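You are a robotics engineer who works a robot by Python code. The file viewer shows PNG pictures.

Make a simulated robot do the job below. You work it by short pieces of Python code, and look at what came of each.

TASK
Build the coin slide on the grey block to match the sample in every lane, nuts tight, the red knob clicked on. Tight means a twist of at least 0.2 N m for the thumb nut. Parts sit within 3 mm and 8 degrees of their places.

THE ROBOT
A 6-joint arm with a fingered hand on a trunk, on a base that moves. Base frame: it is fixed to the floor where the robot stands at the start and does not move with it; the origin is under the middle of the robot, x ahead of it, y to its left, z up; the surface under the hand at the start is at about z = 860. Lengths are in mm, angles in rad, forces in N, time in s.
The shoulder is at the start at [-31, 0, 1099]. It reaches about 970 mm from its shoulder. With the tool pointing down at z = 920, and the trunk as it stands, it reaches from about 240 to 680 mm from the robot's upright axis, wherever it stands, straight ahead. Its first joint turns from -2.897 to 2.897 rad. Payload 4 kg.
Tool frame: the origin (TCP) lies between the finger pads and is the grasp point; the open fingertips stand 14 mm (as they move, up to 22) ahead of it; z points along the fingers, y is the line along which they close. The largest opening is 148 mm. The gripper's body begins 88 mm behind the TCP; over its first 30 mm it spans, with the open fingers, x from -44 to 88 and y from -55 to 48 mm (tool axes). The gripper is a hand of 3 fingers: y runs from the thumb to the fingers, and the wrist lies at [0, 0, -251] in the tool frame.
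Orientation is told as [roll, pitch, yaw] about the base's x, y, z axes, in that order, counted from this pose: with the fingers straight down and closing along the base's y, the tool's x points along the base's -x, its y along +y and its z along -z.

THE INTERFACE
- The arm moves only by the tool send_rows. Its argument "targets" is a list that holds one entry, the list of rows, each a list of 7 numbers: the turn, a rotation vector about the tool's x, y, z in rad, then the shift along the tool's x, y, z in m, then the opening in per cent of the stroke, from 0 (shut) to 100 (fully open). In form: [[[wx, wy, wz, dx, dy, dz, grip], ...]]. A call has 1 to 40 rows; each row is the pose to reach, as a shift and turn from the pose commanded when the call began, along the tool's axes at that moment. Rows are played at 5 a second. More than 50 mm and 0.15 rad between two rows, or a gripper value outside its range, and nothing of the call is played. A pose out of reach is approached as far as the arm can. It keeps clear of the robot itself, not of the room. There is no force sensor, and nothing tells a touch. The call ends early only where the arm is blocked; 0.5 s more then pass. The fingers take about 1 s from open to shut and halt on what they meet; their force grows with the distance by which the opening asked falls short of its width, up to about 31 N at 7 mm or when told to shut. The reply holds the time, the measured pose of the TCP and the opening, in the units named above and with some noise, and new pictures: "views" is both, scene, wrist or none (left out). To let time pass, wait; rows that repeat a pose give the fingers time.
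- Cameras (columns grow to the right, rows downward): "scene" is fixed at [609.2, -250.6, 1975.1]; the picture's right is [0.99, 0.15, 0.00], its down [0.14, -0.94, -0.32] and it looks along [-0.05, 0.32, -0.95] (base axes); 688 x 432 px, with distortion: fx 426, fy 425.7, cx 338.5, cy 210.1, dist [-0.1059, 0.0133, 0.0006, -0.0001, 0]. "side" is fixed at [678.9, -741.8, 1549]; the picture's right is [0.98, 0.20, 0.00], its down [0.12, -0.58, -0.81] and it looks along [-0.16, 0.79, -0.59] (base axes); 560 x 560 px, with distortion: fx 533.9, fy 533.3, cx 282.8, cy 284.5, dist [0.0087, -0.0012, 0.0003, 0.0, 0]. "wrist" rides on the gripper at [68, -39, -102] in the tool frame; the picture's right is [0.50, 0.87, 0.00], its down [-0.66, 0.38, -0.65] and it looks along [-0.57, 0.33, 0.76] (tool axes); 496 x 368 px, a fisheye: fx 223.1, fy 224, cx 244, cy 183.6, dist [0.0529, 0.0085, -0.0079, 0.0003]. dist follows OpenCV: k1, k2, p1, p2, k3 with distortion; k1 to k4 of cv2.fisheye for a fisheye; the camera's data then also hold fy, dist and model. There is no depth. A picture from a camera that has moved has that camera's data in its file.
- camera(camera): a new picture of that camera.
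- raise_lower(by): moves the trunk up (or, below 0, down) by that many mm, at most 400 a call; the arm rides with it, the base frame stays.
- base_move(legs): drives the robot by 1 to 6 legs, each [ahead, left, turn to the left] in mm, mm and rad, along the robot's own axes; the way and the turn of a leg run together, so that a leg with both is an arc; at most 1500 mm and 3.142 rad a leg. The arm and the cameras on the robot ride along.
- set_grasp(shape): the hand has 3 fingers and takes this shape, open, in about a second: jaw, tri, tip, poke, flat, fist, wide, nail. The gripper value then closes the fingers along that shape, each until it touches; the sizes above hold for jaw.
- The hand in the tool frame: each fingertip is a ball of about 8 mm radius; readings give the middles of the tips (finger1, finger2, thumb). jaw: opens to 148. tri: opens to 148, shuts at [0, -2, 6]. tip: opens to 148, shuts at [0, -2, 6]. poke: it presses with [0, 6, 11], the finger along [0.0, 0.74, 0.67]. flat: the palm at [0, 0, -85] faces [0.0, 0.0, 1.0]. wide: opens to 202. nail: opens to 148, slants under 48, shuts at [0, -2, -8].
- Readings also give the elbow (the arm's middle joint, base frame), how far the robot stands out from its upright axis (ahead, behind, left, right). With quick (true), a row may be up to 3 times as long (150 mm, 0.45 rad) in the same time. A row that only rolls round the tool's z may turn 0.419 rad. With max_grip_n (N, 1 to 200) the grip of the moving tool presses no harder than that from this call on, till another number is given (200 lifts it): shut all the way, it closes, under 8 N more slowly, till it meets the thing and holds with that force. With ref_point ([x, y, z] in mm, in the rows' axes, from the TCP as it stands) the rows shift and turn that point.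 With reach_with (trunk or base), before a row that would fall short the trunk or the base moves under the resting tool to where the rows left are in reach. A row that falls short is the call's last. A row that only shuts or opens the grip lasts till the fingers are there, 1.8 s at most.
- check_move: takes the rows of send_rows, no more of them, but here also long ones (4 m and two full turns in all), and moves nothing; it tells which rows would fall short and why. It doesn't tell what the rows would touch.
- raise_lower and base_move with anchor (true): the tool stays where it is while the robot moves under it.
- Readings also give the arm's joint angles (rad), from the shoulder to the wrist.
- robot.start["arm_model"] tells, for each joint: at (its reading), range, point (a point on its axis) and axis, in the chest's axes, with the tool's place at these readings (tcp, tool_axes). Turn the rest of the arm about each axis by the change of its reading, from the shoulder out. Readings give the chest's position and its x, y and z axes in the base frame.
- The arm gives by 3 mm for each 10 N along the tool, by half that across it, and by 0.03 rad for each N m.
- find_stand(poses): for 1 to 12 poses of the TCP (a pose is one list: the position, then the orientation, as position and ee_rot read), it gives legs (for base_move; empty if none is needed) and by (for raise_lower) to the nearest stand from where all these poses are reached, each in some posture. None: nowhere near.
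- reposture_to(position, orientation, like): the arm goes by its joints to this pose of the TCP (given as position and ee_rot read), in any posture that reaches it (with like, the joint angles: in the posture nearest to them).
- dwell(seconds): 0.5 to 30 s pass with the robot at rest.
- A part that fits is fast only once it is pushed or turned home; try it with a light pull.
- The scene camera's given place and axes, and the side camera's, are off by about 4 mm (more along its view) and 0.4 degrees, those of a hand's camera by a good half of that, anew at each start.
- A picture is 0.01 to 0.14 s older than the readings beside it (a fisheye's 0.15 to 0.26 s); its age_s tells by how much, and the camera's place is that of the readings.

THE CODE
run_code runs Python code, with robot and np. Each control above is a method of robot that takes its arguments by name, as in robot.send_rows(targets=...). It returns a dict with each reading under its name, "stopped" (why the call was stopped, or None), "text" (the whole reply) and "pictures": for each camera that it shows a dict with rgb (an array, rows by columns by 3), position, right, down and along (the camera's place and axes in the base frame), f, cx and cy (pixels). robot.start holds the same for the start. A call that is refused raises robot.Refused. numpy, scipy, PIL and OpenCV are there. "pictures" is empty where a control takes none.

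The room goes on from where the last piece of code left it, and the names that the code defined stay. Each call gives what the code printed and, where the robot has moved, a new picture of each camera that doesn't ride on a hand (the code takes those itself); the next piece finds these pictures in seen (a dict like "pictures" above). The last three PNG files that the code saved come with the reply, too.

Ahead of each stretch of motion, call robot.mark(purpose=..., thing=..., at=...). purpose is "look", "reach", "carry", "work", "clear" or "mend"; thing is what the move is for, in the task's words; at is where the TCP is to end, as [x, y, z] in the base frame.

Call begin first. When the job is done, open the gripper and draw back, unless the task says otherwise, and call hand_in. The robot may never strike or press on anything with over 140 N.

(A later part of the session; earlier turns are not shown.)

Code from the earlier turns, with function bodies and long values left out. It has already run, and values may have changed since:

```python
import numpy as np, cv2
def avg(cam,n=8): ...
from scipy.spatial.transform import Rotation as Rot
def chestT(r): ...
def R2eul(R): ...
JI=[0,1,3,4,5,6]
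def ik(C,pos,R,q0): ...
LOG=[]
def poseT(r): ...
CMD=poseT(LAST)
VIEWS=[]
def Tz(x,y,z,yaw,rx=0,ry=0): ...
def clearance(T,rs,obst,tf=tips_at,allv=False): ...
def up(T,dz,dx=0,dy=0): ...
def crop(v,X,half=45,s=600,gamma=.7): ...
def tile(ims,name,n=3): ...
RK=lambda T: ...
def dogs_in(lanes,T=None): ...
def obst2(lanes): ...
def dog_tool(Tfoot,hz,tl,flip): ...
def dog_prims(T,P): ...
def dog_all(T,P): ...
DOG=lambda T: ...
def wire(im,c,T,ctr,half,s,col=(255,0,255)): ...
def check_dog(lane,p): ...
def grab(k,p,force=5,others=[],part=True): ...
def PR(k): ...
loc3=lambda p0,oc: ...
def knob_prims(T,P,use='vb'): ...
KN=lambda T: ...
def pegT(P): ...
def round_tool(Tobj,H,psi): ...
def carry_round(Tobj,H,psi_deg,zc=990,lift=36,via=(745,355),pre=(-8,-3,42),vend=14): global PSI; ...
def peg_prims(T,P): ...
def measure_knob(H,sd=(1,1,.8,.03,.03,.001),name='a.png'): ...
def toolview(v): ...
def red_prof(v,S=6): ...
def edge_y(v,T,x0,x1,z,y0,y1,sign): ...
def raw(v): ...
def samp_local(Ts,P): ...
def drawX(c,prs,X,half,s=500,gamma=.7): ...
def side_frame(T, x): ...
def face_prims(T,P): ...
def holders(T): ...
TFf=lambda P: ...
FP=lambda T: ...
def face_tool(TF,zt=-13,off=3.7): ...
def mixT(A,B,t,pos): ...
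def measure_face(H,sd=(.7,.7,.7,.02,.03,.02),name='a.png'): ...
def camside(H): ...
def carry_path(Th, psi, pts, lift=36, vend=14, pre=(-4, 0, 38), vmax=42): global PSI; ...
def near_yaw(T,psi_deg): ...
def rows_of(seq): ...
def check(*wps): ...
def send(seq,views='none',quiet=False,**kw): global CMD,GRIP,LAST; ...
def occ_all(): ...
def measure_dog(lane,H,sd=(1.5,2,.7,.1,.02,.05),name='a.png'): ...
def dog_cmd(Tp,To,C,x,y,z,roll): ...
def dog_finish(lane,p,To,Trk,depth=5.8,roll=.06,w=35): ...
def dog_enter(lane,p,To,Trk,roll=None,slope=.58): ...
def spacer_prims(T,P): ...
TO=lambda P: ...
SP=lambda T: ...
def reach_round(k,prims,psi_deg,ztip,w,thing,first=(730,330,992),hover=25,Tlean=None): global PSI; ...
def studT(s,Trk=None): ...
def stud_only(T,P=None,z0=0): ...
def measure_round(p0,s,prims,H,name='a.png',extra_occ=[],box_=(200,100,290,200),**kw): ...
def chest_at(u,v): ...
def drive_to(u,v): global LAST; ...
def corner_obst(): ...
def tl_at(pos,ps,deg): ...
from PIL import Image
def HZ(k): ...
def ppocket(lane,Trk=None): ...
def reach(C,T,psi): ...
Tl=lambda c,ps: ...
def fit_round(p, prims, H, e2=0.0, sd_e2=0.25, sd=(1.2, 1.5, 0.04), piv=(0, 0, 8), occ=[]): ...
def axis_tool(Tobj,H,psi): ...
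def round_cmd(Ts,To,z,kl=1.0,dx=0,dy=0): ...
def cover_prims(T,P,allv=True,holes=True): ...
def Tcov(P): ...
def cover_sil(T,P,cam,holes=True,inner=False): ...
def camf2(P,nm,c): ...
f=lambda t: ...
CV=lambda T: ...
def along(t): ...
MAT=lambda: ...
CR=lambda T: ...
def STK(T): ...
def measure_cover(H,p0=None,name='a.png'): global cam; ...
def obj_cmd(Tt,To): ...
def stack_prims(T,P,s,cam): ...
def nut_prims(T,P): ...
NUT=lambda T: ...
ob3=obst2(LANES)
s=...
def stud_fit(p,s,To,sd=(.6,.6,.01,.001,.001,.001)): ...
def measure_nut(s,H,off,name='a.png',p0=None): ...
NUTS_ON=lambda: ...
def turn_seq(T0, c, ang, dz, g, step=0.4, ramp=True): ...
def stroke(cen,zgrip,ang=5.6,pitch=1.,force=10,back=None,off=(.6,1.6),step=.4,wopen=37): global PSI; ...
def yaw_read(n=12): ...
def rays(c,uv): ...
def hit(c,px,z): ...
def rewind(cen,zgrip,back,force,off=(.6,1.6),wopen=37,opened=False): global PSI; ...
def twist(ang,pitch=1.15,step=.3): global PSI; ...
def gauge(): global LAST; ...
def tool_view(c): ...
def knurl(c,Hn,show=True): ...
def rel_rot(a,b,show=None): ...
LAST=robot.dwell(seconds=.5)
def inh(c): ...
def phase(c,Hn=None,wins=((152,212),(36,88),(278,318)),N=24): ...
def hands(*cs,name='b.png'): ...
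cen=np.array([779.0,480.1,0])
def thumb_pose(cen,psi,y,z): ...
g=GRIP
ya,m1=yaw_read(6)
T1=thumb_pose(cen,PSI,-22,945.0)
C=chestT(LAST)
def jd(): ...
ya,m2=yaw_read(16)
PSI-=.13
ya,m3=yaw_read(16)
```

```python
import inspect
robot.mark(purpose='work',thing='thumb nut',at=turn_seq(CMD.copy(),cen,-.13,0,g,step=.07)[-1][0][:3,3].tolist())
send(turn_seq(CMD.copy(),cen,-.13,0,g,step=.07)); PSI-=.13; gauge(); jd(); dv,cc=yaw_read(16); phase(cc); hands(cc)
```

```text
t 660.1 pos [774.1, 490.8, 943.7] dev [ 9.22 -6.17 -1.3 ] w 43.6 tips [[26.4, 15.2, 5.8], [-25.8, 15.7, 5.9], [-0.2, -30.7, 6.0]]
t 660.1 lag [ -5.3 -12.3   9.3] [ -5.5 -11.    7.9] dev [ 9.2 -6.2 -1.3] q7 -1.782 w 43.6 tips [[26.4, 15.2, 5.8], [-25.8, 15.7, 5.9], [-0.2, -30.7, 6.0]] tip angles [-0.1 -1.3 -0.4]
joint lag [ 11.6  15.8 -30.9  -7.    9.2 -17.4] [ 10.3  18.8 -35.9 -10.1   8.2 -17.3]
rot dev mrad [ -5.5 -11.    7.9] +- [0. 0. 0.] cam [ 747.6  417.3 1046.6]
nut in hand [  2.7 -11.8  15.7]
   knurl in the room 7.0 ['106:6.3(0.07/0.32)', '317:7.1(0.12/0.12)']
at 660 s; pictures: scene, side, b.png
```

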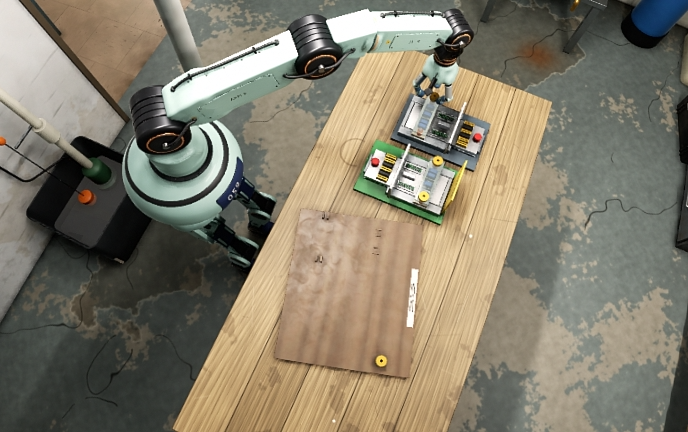

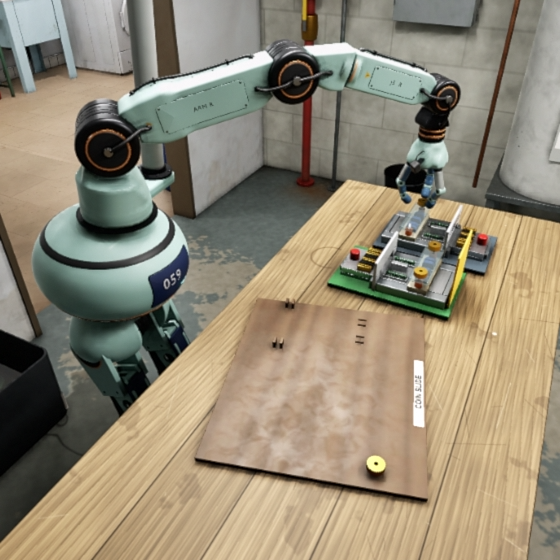

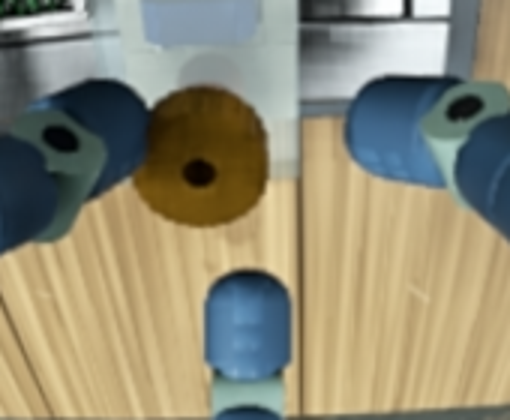

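```python
robot.mark(purpose='work',thing='thumb nut',at=turn_seq(CMD.copy(),cen,-.13,0,g,step=.07)[-1][0][:3,3].tolist())
send(turn_seq(CMD.copy(),cen,-.13,0,g,step=.07)); PSI-=.13; gauge(); jd(); dv,cc=yaw_read(16); phase(cc); hands(cc)
```

```text
t 660.9 pos [776.8, 493.2, 943.8] dev [ 9.61 -5.46 -1.2 ] w 43.5 tips [[26.4, 15.2, 5.8], [-25.8, 15.7, 5.9], [0.1, -28.8, 5.5]]
t 660.9 lag [ -1.6 -10.5   9.3] [ -1.7 -11.4  10.4] dev [ 9.6 -5.5 -1.2] q7 -1.656 w 43.5 tips [[26.4, 15.2, 5.8], [-25.8, 15.7, 5.9], [0.1, -28.8, 5.5]] tip angles [-0.1 -1.3  0.2]
joint lag [ 12.9  14.8 -30.   -6.1   4.9 -21.7] [ 11.1  24.  -47.1  -5.5  14.  -19.9]
rot dev mrad [ -1.7 -11.4  10.4] +- [0. 0. 0.] cam [ 740.6  422.6 1045.8]
nut in hand [  4.3 -12.   15.2]
   knurl in the room 4.7 ['108:4.4(0.16/0.34)', '318:5.3(0.05/0.17)']
at 661 s; pictures: scene, side, b.png
```

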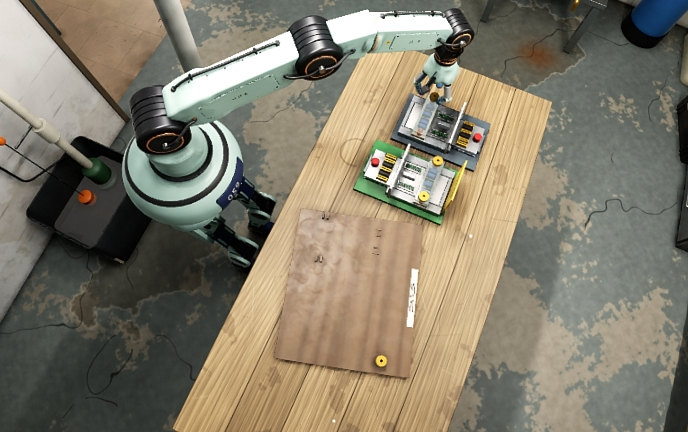

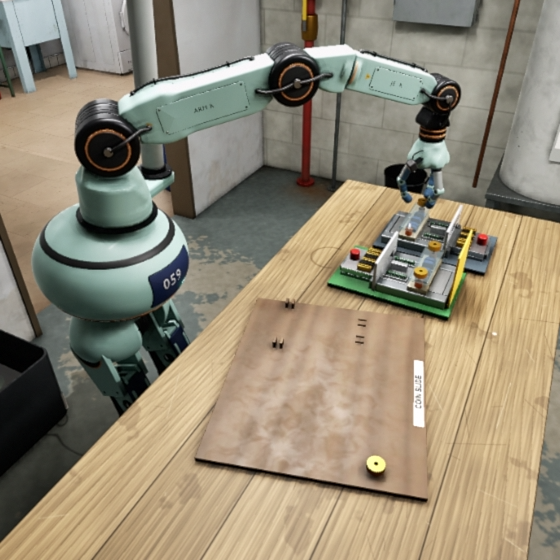

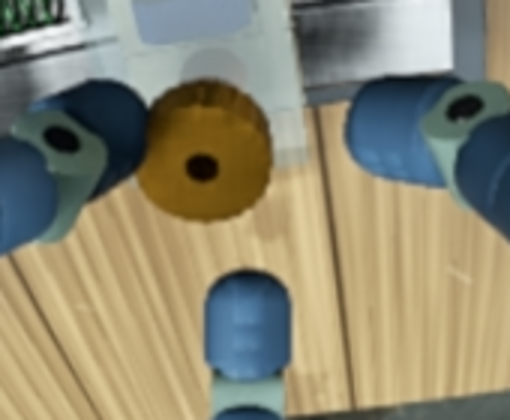

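```python
def tdev(n=6):
    # mean deviation and fingertip reading while standing
    global LAST
    r=LAST; M=poseT(r); d=CMD[:3,:3].T@(M[:3,3]-CMD[:3,3]); print('dev in tool axes',d.round(1),'thumb',r['fingertips'][2]); return d
def rub(s,al=15,rot=0.,n=2,dn=0.):
    global PSI
    a=np.radians(al); v=CMD[:3,:3]@(np.array([np.cos(a),-np.sin(a),0])*s+np.array([np.sin(a),np.cos(a),0])*dn); T0=CMD.copy(); sq=[]
    for i in range(1,n+1):
        T=up(T0,0,*(v[:2]*i/n)); D=Tz(cen[0],cen[1],0,0)@Tz(0,0,0,-rot*i/n)@Tz(-cen[0],-cen[1],0,0); sq.append((D@T,g))
    robot.mark(purpose='work',thing='thumb nut',at=sq[-1][0][:3,3].tolist()); send(sq); PSI-=rot
    gauge(); jd(); tdev(); dv,cc=yaw_read(16); phase(cc); return cc
c0=cc; cc=rub(2.5); hands(c0,cc)
```

```text
t 661.5 pos [776.4, 492.8, 943.6] dev [10.9  -4.02 -1.4 ] w 43.5 tips [[26.4, 15.2, 5.8], [-25.8, 15.7, 5.9], [0.1, -28.8, 5.5]]
t 661.5 lag [  1.2 -14.7  12.3] [ -0.3 -13.1  12. ] dev [10.9 -4.  -1.4] q7 -1.656 w 43.5 tips [[26.4, 15.2, 5.8], [-25.8, 15.7, 5.9], [0.1, -28.8, 5.5]] tip angles [-0.1 -1.3  0.2]
joint lag [ 11.1  21.7 -41.   -6.1   6.4 -20.8] [ 10.3  26.2 -50.9  -5.1  10.6 -22.3]
dev in tool axes [-7.  -9.2  1.4] thumb [0.1, -28.8, 5.5]
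rot dev mrad [ -0.3 -13.1  12. ] +- [0. 0. 0.] cam [ 739.9  422.4 1046.4]
nut in hand [  4.  -11.8  15.9]
   knurl in the room 6.6 ['109:5.9(0.12/0.30)', '318:7.3(0.12/0.18)']
at 661 s; pictures: scene, side, b.png
```

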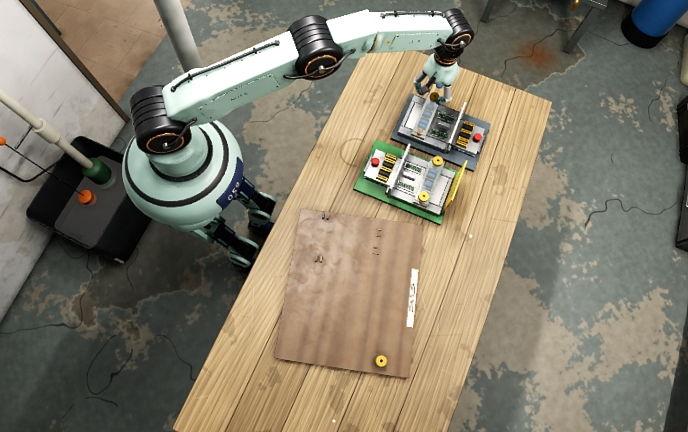

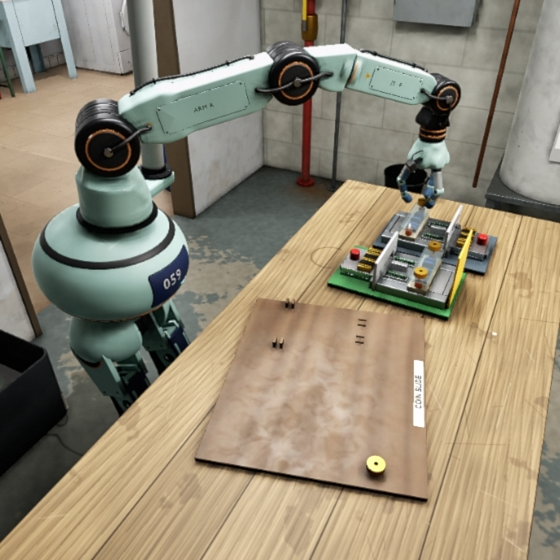

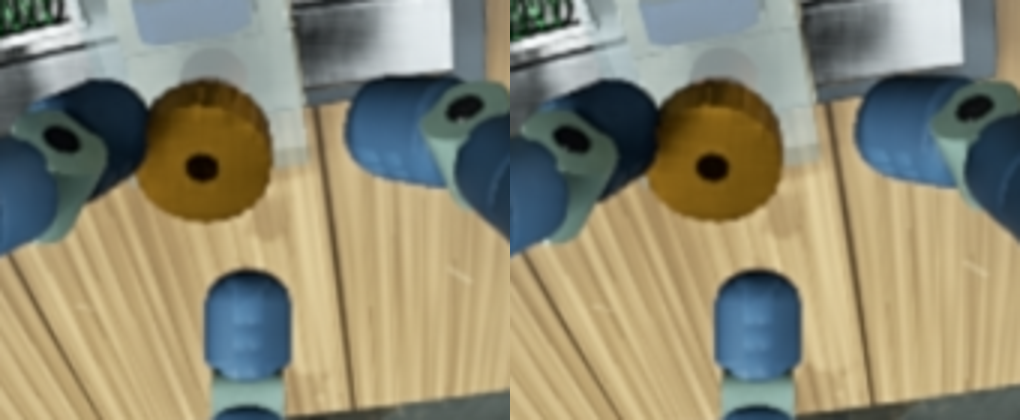

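```python
import linecache
ks=[k for k in linecache.cache if not k.startswith('/')]
print(len(ks),ks[-5:])
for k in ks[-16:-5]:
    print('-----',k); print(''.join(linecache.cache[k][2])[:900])
print(len(LOG))
for r in LOG[-28:]:
    f=np.array(r['fingertips']); print(r['clock'],r['position'],np.round(r['ee_rot'],4),r['gripper_width'],np.hypot(f[:,0],f[:,1]).round(1),f[:,2],(np.degrees(np.arctan2(f[:,1],f[:,0]))-[30,150,-90]).round(1))
```

```text
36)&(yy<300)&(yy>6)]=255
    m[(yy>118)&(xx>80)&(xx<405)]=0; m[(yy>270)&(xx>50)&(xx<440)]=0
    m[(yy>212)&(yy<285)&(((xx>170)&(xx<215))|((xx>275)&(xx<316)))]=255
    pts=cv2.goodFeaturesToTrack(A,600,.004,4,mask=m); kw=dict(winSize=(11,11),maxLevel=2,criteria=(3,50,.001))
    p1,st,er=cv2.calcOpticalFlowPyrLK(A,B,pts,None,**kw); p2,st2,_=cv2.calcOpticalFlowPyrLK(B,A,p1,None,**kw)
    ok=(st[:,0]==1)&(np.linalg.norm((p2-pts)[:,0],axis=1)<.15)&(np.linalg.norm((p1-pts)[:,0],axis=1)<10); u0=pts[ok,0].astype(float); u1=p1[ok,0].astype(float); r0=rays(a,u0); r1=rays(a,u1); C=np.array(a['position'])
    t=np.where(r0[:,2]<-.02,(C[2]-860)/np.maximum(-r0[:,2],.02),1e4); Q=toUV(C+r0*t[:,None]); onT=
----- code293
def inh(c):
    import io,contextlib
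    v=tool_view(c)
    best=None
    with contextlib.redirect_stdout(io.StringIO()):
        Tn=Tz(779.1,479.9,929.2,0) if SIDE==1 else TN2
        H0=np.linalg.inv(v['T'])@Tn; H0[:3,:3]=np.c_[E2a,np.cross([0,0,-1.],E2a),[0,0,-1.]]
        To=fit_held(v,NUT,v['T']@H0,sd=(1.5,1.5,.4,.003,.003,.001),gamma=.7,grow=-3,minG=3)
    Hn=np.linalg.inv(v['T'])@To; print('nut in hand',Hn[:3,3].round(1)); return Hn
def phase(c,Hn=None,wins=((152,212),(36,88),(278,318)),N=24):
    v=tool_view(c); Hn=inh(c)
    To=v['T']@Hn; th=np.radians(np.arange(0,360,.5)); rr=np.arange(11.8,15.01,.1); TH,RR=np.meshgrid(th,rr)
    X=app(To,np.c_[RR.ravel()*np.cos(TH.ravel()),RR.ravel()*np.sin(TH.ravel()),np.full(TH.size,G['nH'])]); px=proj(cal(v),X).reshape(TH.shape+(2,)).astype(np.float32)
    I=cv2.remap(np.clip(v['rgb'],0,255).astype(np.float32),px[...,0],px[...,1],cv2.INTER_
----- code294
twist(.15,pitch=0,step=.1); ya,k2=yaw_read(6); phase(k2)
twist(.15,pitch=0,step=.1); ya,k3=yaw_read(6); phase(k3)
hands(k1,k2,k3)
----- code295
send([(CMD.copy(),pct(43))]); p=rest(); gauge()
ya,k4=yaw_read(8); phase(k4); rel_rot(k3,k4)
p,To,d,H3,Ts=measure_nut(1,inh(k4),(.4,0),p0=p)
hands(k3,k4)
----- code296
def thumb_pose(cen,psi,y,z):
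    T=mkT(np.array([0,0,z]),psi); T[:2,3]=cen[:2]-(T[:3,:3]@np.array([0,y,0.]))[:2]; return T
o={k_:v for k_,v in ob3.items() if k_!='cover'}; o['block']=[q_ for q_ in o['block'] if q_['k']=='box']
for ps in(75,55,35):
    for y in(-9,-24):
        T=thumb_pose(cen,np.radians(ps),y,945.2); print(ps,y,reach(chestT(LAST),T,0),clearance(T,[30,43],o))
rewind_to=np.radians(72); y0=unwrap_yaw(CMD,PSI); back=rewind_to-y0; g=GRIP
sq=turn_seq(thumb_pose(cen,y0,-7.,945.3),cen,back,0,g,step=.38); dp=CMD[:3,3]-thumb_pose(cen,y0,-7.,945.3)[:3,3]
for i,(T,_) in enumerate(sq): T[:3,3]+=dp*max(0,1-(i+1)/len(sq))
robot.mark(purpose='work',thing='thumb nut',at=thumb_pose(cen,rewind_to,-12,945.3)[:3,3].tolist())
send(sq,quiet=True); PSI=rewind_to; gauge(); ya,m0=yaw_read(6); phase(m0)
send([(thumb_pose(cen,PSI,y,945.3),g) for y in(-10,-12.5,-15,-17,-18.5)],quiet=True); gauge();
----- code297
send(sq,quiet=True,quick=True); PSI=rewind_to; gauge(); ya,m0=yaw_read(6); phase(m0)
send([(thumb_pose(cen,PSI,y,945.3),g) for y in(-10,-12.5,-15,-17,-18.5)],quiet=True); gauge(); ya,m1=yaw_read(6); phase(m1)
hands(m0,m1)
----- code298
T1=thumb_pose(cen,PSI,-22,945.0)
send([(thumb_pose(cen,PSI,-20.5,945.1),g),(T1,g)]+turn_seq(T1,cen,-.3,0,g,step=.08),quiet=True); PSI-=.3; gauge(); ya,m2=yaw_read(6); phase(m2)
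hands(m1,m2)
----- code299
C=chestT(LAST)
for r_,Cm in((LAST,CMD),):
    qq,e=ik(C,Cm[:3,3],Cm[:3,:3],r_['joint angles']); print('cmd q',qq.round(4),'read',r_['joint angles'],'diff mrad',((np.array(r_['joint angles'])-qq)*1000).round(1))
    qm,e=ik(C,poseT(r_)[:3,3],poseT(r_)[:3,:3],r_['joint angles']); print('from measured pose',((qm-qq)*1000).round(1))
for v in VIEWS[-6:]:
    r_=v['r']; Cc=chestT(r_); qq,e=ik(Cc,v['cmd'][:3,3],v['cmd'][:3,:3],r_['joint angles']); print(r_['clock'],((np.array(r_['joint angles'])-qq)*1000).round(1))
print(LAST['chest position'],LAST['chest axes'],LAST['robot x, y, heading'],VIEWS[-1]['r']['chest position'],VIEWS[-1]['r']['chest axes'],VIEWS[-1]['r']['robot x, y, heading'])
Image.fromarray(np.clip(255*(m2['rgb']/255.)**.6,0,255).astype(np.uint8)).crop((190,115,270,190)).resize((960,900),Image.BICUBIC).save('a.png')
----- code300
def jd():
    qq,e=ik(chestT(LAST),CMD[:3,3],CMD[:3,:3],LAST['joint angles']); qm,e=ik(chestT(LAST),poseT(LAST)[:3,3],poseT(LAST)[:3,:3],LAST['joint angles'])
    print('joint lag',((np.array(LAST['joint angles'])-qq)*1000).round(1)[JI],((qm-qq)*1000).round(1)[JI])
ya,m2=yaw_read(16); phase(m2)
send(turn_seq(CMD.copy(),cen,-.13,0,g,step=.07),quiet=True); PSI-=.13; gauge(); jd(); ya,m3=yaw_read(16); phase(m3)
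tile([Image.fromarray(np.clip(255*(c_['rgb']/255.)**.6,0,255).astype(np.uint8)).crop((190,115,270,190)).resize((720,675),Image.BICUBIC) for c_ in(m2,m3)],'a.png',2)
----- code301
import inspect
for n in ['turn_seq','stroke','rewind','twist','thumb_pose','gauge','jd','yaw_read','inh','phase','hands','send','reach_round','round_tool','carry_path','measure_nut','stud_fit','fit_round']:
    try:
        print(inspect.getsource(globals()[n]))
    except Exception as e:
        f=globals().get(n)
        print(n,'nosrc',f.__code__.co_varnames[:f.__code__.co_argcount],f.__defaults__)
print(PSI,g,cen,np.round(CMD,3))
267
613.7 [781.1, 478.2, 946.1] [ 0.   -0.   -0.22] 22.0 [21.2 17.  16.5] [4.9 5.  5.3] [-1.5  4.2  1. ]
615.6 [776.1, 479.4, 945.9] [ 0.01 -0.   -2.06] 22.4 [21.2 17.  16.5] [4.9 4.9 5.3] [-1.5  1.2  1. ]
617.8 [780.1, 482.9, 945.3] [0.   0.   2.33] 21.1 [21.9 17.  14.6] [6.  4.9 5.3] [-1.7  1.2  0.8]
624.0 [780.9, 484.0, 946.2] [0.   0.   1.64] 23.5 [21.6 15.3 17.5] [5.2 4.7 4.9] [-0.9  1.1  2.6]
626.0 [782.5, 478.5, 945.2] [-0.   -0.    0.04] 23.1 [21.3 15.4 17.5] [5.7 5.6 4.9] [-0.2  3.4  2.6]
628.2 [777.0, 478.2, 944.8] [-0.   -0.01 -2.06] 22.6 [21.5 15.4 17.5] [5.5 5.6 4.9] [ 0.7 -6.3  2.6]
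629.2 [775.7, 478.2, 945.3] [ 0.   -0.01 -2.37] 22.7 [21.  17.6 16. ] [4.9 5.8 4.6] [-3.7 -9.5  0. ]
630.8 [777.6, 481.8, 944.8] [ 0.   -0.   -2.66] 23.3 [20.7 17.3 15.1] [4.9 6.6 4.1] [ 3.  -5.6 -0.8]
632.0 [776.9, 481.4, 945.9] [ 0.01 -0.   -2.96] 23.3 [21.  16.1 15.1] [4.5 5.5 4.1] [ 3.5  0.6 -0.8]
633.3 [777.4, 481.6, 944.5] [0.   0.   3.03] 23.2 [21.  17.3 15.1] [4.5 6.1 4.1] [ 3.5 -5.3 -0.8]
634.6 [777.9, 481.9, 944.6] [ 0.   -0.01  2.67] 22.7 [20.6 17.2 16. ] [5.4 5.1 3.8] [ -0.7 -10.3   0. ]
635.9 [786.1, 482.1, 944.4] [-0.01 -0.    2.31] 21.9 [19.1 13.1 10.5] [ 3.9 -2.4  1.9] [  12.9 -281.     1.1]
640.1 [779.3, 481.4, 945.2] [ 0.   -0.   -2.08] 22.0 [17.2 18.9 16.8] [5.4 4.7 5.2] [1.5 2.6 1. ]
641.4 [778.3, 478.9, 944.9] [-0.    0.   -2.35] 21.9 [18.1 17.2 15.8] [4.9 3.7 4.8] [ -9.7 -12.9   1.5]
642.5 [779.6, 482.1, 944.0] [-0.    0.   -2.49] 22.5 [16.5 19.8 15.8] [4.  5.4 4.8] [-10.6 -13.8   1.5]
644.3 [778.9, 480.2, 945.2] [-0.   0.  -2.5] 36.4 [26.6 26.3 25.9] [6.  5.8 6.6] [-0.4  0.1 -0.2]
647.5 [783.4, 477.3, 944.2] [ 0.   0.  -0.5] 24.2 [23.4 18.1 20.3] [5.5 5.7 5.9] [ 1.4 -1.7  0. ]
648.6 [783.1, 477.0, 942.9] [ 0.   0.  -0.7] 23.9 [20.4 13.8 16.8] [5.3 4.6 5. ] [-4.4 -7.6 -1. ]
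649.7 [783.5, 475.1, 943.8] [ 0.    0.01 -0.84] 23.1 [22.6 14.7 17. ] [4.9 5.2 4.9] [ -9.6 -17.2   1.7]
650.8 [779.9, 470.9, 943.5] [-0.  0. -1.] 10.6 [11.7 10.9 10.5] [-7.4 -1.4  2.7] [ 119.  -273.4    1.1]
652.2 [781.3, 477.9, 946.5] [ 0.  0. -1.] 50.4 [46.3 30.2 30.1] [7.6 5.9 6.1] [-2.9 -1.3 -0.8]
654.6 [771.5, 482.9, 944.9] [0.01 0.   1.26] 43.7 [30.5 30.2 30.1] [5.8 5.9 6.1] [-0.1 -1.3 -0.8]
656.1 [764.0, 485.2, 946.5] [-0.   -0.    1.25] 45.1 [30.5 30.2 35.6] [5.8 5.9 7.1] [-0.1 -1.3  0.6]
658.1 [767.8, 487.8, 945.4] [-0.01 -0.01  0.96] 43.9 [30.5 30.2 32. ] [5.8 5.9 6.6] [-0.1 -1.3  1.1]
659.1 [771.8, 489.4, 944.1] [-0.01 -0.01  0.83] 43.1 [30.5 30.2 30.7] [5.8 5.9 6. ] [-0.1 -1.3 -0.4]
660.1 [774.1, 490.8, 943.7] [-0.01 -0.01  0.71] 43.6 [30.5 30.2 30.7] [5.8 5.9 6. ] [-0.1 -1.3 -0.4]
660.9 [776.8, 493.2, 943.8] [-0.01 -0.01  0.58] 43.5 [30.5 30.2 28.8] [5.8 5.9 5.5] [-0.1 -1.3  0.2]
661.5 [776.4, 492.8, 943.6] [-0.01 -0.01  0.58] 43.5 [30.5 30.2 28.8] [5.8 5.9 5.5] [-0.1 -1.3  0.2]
at 661 s; pictures: none, as the robot has not moved
```

```python
o={k_:v for k_,v in ob3.items()}; o['block']=[q_ for q_ in o['block'] if q_['k']=='box']
print(list(o))
print(clearance(poseT(LAST),[30],o,allv=True))
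for r in LOG[-8:]: print(r['clock'],r['joint angles'],r['robot x, y, heading'],r['chest position'])
for v in VIEWS[-14:]:
    e=Rot.from_matrix(v['T'][:3,:3]@v['cmd'][:3,:3].T).as_rotvec()*1000; print(v['r']['clock'],e.round(1),(v['T'][:3,3]-v['cmd'][:3,3]).round(1),v['r']['gripper_width'])
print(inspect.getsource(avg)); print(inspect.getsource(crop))
s=avg('side',8); crop(s,(385,160,475,250),900,'a.png')
Image.fromarray(np.clip(255*(cc['rgb']/255.)**.8,0,255).astype(np.uint8)).resize((992,736),Image.BICUBIC).save('b.png')
```

```text
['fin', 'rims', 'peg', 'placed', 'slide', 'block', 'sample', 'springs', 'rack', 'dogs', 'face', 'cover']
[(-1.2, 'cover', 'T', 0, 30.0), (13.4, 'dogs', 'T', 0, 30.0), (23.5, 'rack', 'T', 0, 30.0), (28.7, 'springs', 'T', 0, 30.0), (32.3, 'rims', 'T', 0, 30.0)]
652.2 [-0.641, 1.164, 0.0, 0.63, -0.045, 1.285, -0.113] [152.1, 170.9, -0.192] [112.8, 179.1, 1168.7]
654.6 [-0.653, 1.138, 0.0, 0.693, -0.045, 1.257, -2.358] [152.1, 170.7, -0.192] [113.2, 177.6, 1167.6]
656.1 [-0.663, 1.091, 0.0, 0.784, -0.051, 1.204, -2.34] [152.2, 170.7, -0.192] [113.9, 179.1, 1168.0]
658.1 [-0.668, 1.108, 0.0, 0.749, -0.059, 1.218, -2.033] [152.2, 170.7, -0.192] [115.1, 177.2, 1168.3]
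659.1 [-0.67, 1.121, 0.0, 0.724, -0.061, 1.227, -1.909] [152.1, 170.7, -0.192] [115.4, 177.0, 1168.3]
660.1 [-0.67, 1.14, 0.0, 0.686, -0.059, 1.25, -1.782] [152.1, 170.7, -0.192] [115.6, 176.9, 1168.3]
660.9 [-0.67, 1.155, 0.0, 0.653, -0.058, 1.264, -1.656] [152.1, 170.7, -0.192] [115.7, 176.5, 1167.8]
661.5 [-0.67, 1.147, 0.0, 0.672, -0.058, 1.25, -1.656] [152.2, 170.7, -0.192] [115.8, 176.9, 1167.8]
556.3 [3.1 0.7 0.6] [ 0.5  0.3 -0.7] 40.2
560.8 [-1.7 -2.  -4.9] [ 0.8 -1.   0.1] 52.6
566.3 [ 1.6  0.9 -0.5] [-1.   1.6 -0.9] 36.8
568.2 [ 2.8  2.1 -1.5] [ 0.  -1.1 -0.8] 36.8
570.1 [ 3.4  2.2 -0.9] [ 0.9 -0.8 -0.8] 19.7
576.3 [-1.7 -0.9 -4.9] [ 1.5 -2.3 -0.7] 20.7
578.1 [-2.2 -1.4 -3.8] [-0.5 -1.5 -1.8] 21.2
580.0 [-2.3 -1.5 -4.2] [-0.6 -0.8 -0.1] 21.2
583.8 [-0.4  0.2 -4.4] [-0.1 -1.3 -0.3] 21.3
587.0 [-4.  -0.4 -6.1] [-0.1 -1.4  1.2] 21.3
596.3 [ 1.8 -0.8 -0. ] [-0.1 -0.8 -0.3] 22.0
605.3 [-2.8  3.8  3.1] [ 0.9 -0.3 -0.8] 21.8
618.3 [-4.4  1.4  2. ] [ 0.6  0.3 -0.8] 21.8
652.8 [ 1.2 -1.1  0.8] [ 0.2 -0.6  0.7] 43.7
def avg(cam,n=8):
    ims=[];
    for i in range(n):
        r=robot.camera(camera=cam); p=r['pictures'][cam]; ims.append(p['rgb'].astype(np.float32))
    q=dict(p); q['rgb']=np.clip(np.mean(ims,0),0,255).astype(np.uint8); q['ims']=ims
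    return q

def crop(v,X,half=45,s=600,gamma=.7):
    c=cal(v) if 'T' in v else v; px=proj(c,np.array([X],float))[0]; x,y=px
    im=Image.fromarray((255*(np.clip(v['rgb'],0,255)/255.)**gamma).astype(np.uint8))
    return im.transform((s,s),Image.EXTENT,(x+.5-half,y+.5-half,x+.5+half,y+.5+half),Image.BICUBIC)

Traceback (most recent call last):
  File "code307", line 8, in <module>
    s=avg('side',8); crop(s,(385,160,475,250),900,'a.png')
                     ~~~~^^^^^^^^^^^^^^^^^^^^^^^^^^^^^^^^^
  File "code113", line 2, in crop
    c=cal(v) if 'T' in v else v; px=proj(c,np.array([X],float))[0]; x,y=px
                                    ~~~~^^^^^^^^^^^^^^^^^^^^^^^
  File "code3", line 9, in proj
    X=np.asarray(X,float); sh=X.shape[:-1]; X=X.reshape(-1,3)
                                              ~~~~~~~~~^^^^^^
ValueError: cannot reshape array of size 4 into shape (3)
at 661 s; pictures: none, as the robot has not moved
```

```python
s=avg('side',8); crop(s,[779,480,940],32,900,1.).save('a.png')
Image.fromarray(np.clip(255*(cc['rgb']/255.)**.8,0,255).astype(np.uint8)).resize((992,736),Image.BICUBIC).save('b.png')
C0=chestT(LOG[-7]); 
for r in LOG[-12:]:
    C=chestT(r); D=C@np.linalg.inv(C0); P=np.r_[r['position'],1]; print(r['clock'],(Rot.from_matrix(D[:3,:3]).as_rotvec()*1000).round(1),(C[:3,3]-C0[:3,3]).round(1),'at tcp',(D@P-P)[:3].round(1))
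print(LAST['chest axes'])
```

```text
647.5 [-0.   0.1  0. ] [0.6 1.2 0.7] at tcp [0.6 1.2 0.6]
648.6 [-0.1  0.6 -0. ] [1.2 1.2 0.7] at tcp [1.  1.2 0.2]
649.7 [ 0.1  0.5 -0.1] [1.2 1.  0.7] at tcp [1.1 1.  0.4]
650.8 [ 1.2 -0.6 -0.3] [ 0.2 -0.8  0.3] at tcp [ 0.4 -0.7  1. ]
652.2 [-0.2  0.3  0.4] [-0.4  1.5  1.1] at tcp [-0.6  1.8  0.9]
654.6 [ 0. -0. -0.] [0. 0. 0.] at tcp [-0.  0.  0.]
656.1 [ 0.3  0.8 -0.2] [0.7 1.5 0.4] at tcp [ 0.6  1.5 -0. ]
658.1 [ 0.7  1.9 -0.2] [ 1.9 -0.4  0.7] at tcp [ 1.5 -0.3 -0.3]
659.1 [ 0.9  2.2 -0.2] [ 2.2 -0.6  0.7] at tcp [ 1.8 -0.5 -0.5]
660.1 [ 1.   2.5 -0.1] [ 2.4 -0.7  0.7] at tcp [ 1.9 -0.5 -0.6]
660.9 [ 1.2  2.4 -0.2] [ 2.5 -1.1  0.2] at tcp [ 2.  -0.9 -1. ]
661.5 [ 0.9  2.5 -0.1] [ 2.6 -0.7  0.2] at tcp [ 2.1 -0.5 -1.2]
[[0.9783, -0.1923, -0.0774], [0.1929, 0.9812, 0.0004], [0.0759, -0.0154, 0.997]]
at 661 s; pictures: a.png, b.png
```

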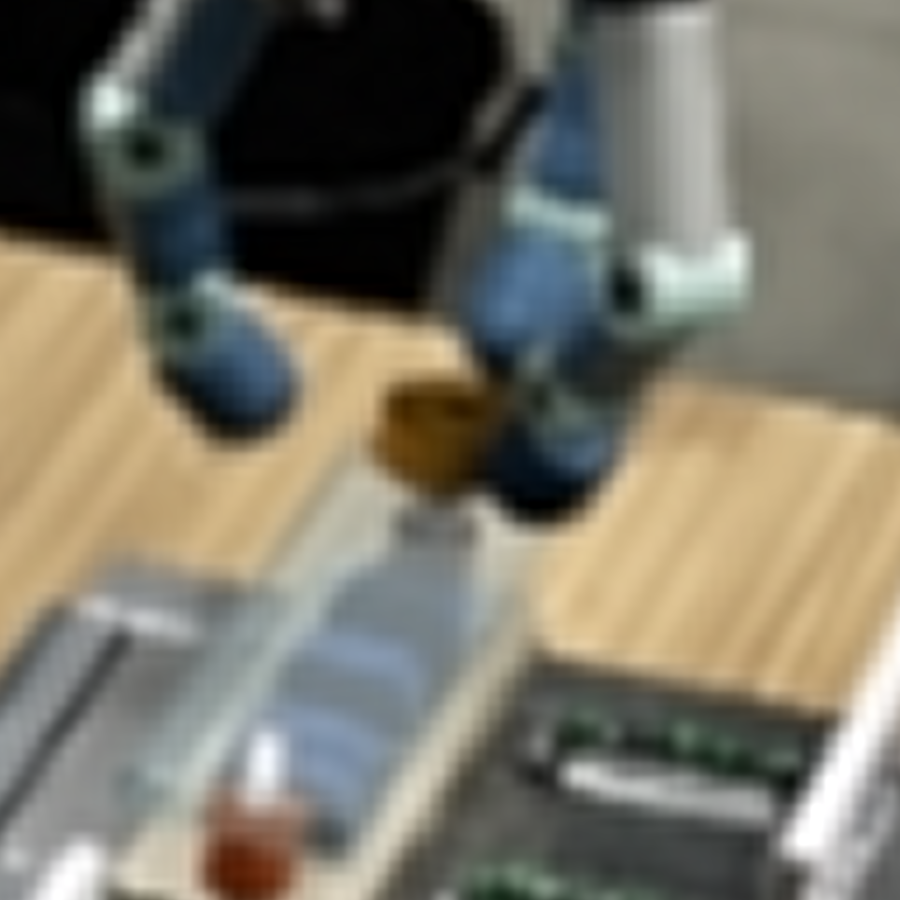

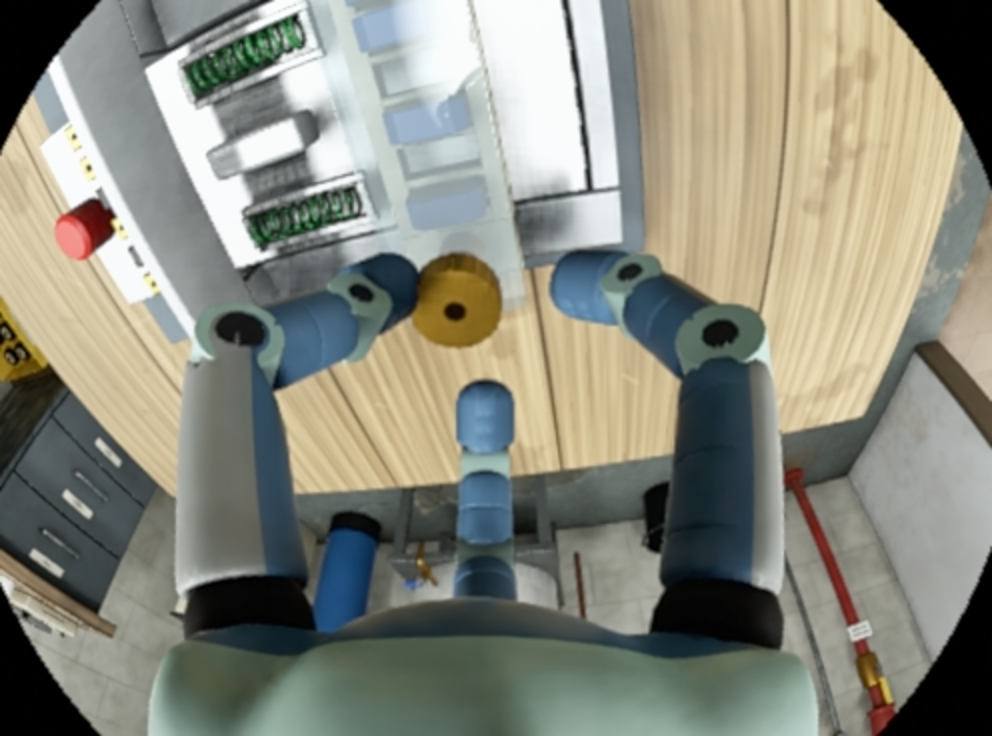

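```python
def flex():
    C=chestT(LAST); D=C@np.linalg.inv(C0); P=np.r_[LAST['position'],1]; tr=(D@P-P)[:3]; M=poseT(LAST); d=M[:3,3]-CMD[:3,3]-tr
    c=M[:3,:3].T@(np.r_[cen[:2],M[2,3]]-M[:3,3]); n=np.array(LAST['fingertips'][2][:2])-c[:2]; n/=np.linalg.norm(n); F=(CMD[:3,:3].T@d)[:2]/.15; T=n[0]*F[1]-n[1]*F[0]
    print('trunk',(Rot.from_matrix(D[:3,:3]).as_rotvec()*1000).round(1),tr.round(1),'nut',c[:2].round(1),'alpha %.1f N %.0f T %.0f torque %.2f'%(np.degrees(np.arctan2(-n[0],-n[1])),F@n,T,T*.012))
flex(); c0=cc; cc=rub(2.5); flex(); hands(c0,cc)
```

```text
trunk [ 0.9  2.5 -0.1] [ 2.1 -0.5 -1.2] nut [  4.8 -12.1] alpha 15.6 N 59 T -22 torque -0.26
t 662.3 pos [767.9, 487.0, 943.3] dev [ 4.09 -7.98 -1.7 ] w 43.1 tips [[26.4, 15.2, 5.8], [-25.8, 15.7, 5.9], [0.0, -29.7, 6.1]]
t 662.3 lag [-5.4 -8.2  5.3] [-5.6 -8.1  5.9] dev [ 4.1 -8.  -1.7] q7 -1.649 w 43.1 tips [[26.4, 15.2, 5.8], [-25.8, 15.7, 5.9], [0.0, -29.7, 6.1]] tip angles [-0.1 -1.3  0. ]
joint lag [  9.4  -0.3  -1.3  -6.7  -4.9 -12.4] [  9.9  -4.9  14.2  -8.8 -14.5 -11.8]
dev in tool axes [ 0.8 -8.9  1.7] thumb [0.0, -29.7, 6.1]
rot dev mrad [-5.6 -8.1  5.9] +- [0. 0. 0.] cam [ 733.2  418.1 1045.6]
nut in hand [  1.8 -11.8  15.1]
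   knurl in the room 5.6 ['106:5.2(0.10/0.31)', '314:5.8(0.08/0.13)']
trunk [ 2.2  1.2 -0.2] [ 0.7 -0.8  0.7] nut [ -5.6 -11.8] alpha -17.4 N 52 T -9 torque -0.11
at 662 s; pictures: scene, side, b.png
```

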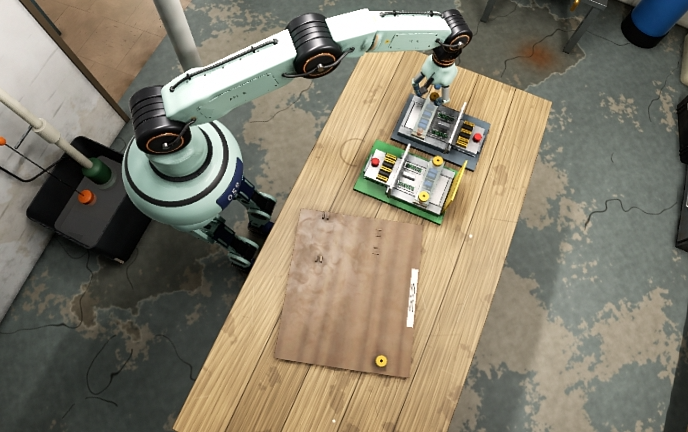

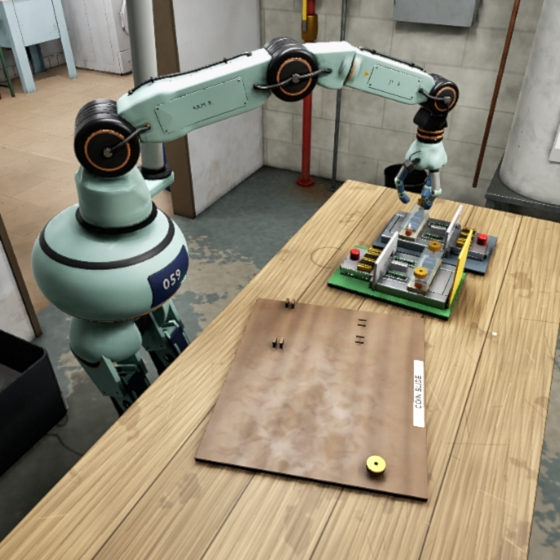

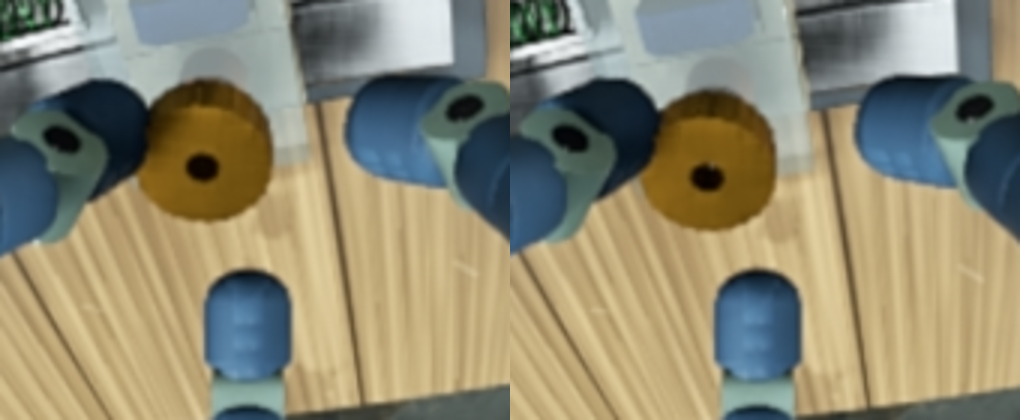

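```python
LAST=robot.dwell(seconds=.5); c1=gauge(); jd(); tdev(); flex(); dv,c2=yaw_read(16); phase(c2); hands(c0,cc,c2); print(c1.get('age_s'))
```

```text
t 662.8 lag [-4.3 -6.3  0.4] [-4.6 -6.3 -0.8] dev [ 4.2 -8.  -1.8] q7 -1.644 w 43.2 tips [[26.4, 15.2, 5.8], [-25.8, 15.7, 5.9], [0.0, -29.7, 6.1]] tip angles [-0.1 -1.3  0. ]
joint lag [ 10.4   9.4 -18.2  -6.7   4.5  -8.7] [ 10.7  -2.7   9.8  -6.7 -11.1  -8.3]
dev in tool axes [ 0.7 -9.   1.8] thumb [0.0, -29.7, 6.1]
trunk [ 1.9  1.3 -0.2] [ 2.4 -0.7 -0.4] nut [ -5.6 -11.7] alpha -17.2 N 50 T 1 torque 0.02
rot dev mrad [-4.6 -6.3 -0.8] +- [0. 0. 0.] cam [ 733.6  419.6 1046.4]
nut in hand [ -4.5 -11.9  15.3]
   knurl in the room 5.7 ['98:6.4(0.10/0.30)', '307:5.5(0.15/0.16)']
0.192
at 663 s; pictures: scene, side, b.png
```

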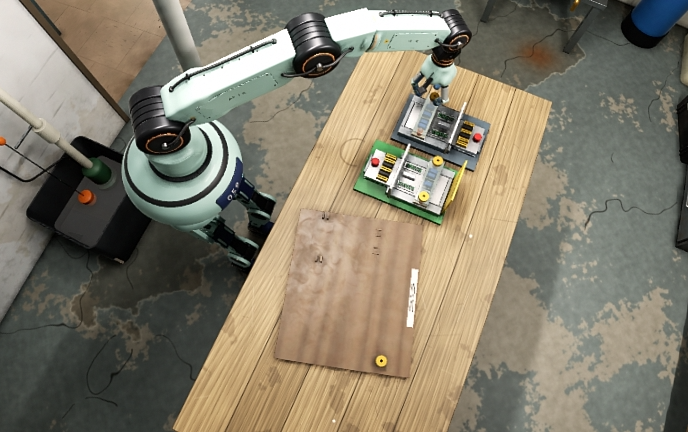

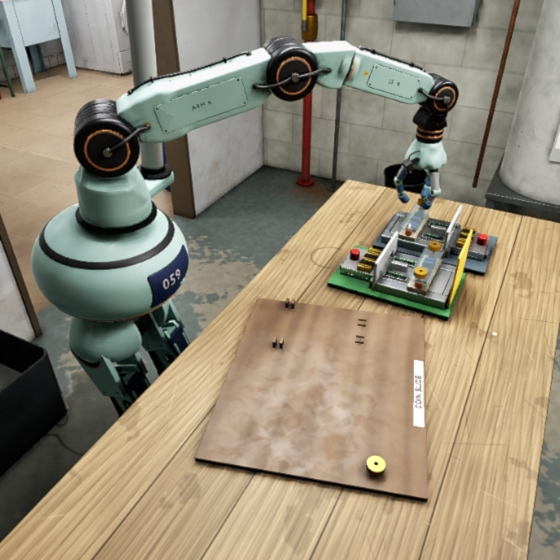

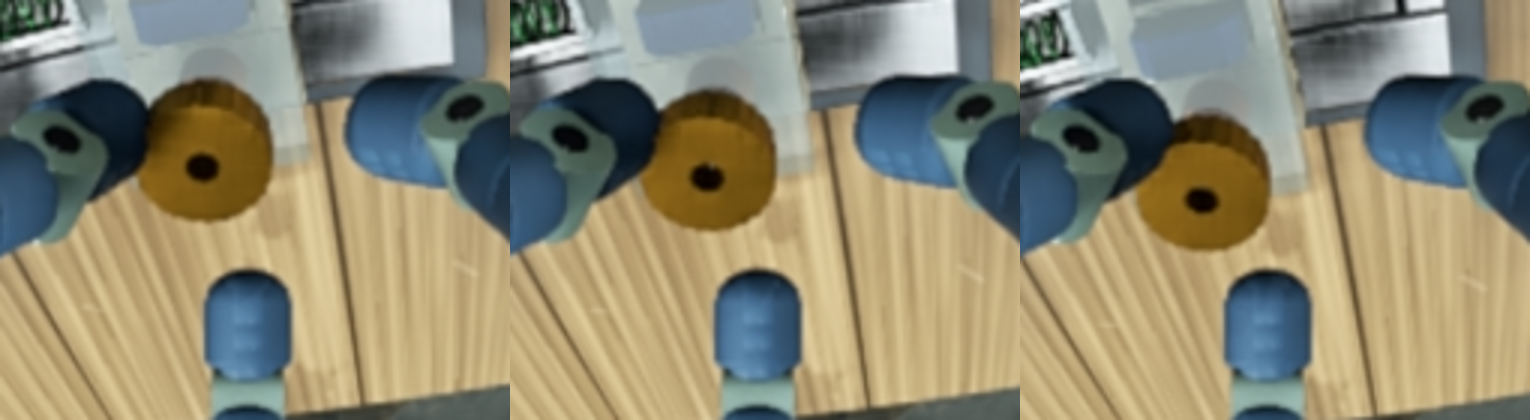

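```python
ks=[k for k in linecache.cache if k.startswith('code')]
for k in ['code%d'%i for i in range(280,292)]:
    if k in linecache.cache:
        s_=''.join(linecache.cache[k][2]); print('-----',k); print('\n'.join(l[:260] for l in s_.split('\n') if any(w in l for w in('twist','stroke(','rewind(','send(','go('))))
for v in VIEWS[-4:]: print(v['r']['clock'],R2eul(v['cmd'][:3,:3])[2].round(4))
for r in LOG[-34:-8]: print(r['clock'],r['position'],['%.4f'%x for x in r['ee_rot']],r['joint angles'][0],r['joint angles'][6])
```

```text
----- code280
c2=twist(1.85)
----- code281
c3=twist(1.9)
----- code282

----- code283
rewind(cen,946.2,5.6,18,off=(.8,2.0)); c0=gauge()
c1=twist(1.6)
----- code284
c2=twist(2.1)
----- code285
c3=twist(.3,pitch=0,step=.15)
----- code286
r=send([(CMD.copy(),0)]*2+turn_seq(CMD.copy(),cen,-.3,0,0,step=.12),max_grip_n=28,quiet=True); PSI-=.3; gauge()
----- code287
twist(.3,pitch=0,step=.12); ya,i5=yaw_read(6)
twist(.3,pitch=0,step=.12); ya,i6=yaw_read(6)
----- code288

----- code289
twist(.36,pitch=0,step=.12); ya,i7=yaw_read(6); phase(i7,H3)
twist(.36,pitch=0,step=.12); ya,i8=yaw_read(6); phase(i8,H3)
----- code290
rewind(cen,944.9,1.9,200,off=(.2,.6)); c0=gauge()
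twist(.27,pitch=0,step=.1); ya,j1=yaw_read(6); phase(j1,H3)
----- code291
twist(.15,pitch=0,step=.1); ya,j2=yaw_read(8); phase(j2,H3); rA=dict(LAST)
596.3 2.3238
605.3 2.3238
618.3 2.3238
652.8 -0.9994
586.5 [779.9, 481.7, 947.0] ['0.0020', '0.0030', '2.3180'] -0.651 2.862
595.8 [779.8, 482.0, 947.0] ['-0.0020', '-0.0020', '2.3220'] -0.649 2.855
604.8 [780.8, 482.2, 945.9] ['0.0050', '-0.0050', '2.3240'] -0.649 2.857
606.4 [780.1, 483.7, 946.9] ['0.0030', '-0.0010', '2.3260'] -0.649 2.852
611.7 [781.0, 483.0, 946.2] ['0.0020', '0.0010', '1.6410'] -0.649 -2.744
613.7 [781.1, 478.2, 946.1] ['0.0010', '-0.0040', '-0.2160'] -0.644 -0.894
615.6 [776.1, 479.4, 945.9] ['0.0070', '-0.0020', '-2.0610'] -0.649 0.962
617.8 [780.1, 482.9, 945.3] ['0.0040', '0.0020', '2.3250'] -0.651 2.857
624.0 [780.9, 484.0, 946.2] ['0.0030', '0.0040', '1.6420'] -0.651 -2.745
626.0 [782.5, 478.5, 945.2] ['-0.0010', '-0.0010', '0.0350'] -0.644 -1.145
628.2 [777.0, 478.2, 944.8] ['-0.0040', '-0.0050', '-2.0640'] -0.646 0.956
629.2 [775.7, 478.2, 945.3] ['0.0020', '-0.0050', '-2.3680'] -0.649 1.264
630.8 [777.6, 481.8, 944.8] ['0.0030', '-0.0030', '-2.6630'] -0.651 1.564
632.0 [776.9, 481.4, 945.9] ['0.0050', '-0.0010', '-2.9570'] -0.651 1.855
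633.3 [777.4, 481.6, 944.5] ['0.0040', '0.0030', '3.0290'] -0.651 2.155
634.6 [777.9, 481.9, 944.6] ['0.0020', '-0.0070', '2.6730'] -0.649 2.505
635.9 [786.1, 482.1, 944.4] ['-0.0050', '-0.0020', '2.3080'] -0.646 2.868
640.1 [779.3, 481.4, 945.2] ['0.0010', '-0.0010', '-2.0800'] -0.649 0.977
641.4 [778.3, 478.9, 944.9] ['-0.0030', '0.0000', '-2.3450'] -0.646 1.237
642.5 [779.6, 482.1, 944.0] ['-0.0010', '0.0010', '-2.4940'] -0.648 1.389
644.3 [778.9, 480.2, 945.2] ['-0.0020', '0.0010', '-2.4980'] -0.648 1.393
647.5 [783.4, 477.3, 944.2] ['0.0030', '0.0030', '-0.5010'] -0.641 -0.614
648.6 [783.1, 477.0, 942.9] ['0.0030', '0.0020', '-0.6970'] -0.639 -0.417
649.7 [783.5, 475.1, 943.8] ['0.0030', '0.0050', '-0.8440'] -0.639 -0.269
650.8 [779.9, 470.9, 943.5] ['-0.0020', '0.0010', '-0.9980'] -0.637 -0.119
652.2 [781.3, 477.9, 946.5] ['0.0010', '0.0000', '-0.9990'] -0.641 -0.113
at 663 s; pictures: none, as the robot has not moved
```

```python
for s_ in(1,2):
    LAST=robot.dwell(seconds=s_); gauge(); jd(); flex()
```

```text
t 663.8 lag [-5.7 -6.   0.4] [-4.2 -5.3 -1.5] dev [ 4.2 -8.  -1.6] q7 -1.644 w 43.2 tips [[26.4, 15.2, 5.8], [-25.8, 15.7, 5.9], [0.0, -29.7, 6.1]] tip angles [-0.1 -1.3  0. ]
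joint lag [ 12.4  10.6 -20.6  -6.7   5.7  -8.8] [10.3 -1.7  7.3 -7.8 -8.6 -7.6]
trunk [ 1.8  1.4 -0.2] [ 2.6 -0.6 -0.5] nut [ -5.6 -11.7] alpha -17.2 N 50 T 3 torque 0.03
t 665.8 lag [-5.7 -6.   0.4] [-4.2 -5.3 -1.4] dev [ 4.2 -8.  -1.6] q7 -1.644 w 43.2 tips [[26.4, 15.2, 5.8], [-25.8, 15.7, 5.9], [0.0, -29.7, 6.1]] tip angles [-0.1 -1.3  0. ]
joint lag [ 12.4  10.6 -20.6  -6.7   5.7  -8.8] [10.3 -1.7  7.3 -7.8 -8.6 -7.6]
trunk [ 1.8  1.4 -0.2] [ 2.6 -0.6 -0.5] nut [ -5.6 -11.7] alpha -17.2 N 50 T 3 torque 0.03
at 666 s; pictures: scene, side
```

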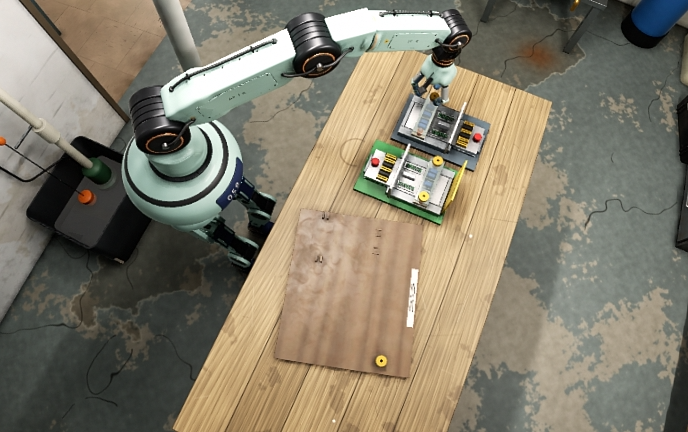

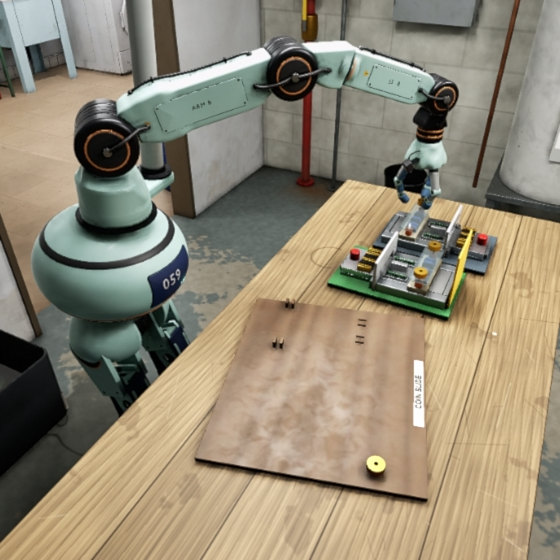

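```python
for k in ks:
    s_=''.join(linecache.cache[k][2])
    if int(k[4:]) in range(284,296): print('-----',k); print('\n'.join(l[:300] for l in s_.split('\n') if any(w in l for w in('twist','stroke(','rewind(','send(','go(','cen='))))
print(cen)
```

```text
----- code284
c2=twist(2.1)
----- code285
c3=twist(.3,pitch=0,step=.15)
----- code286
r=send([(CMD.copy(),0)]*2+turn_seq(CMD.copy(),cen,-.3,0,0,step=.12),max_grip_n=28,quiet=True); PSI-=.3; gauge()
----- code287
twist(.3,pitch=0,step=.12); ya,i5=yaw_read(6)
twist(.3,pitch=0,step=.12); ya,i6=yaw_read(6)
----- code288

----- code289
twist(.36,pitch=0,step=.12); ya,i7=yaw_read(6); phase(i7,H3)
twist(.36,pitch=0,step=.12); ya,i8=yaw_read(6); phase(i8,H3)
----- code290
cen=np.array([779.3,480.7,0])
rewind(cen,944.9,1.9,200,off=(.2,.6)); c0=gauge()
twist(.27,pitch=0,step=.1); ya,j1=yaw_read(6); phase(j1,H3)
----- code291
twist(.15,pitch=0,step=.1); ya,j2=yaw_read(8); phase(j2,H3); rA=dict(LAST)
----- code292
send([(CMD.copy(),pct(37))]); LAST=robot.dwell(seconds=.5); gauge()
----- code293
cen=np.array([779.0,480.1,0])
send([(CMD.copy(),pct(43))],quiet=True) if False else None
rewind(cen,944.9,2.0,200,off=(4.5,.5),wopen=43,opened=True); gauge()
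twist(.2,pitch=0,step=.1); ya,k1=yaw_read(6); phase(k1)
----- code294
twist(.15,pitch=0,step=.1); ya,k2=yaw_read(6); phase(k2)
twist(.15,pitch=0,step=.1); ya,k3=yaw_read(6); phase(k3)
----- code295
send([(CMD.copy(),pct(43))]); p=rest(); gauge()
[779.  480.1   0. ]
at 666 s; pictures: none, as the robot has not moved
```

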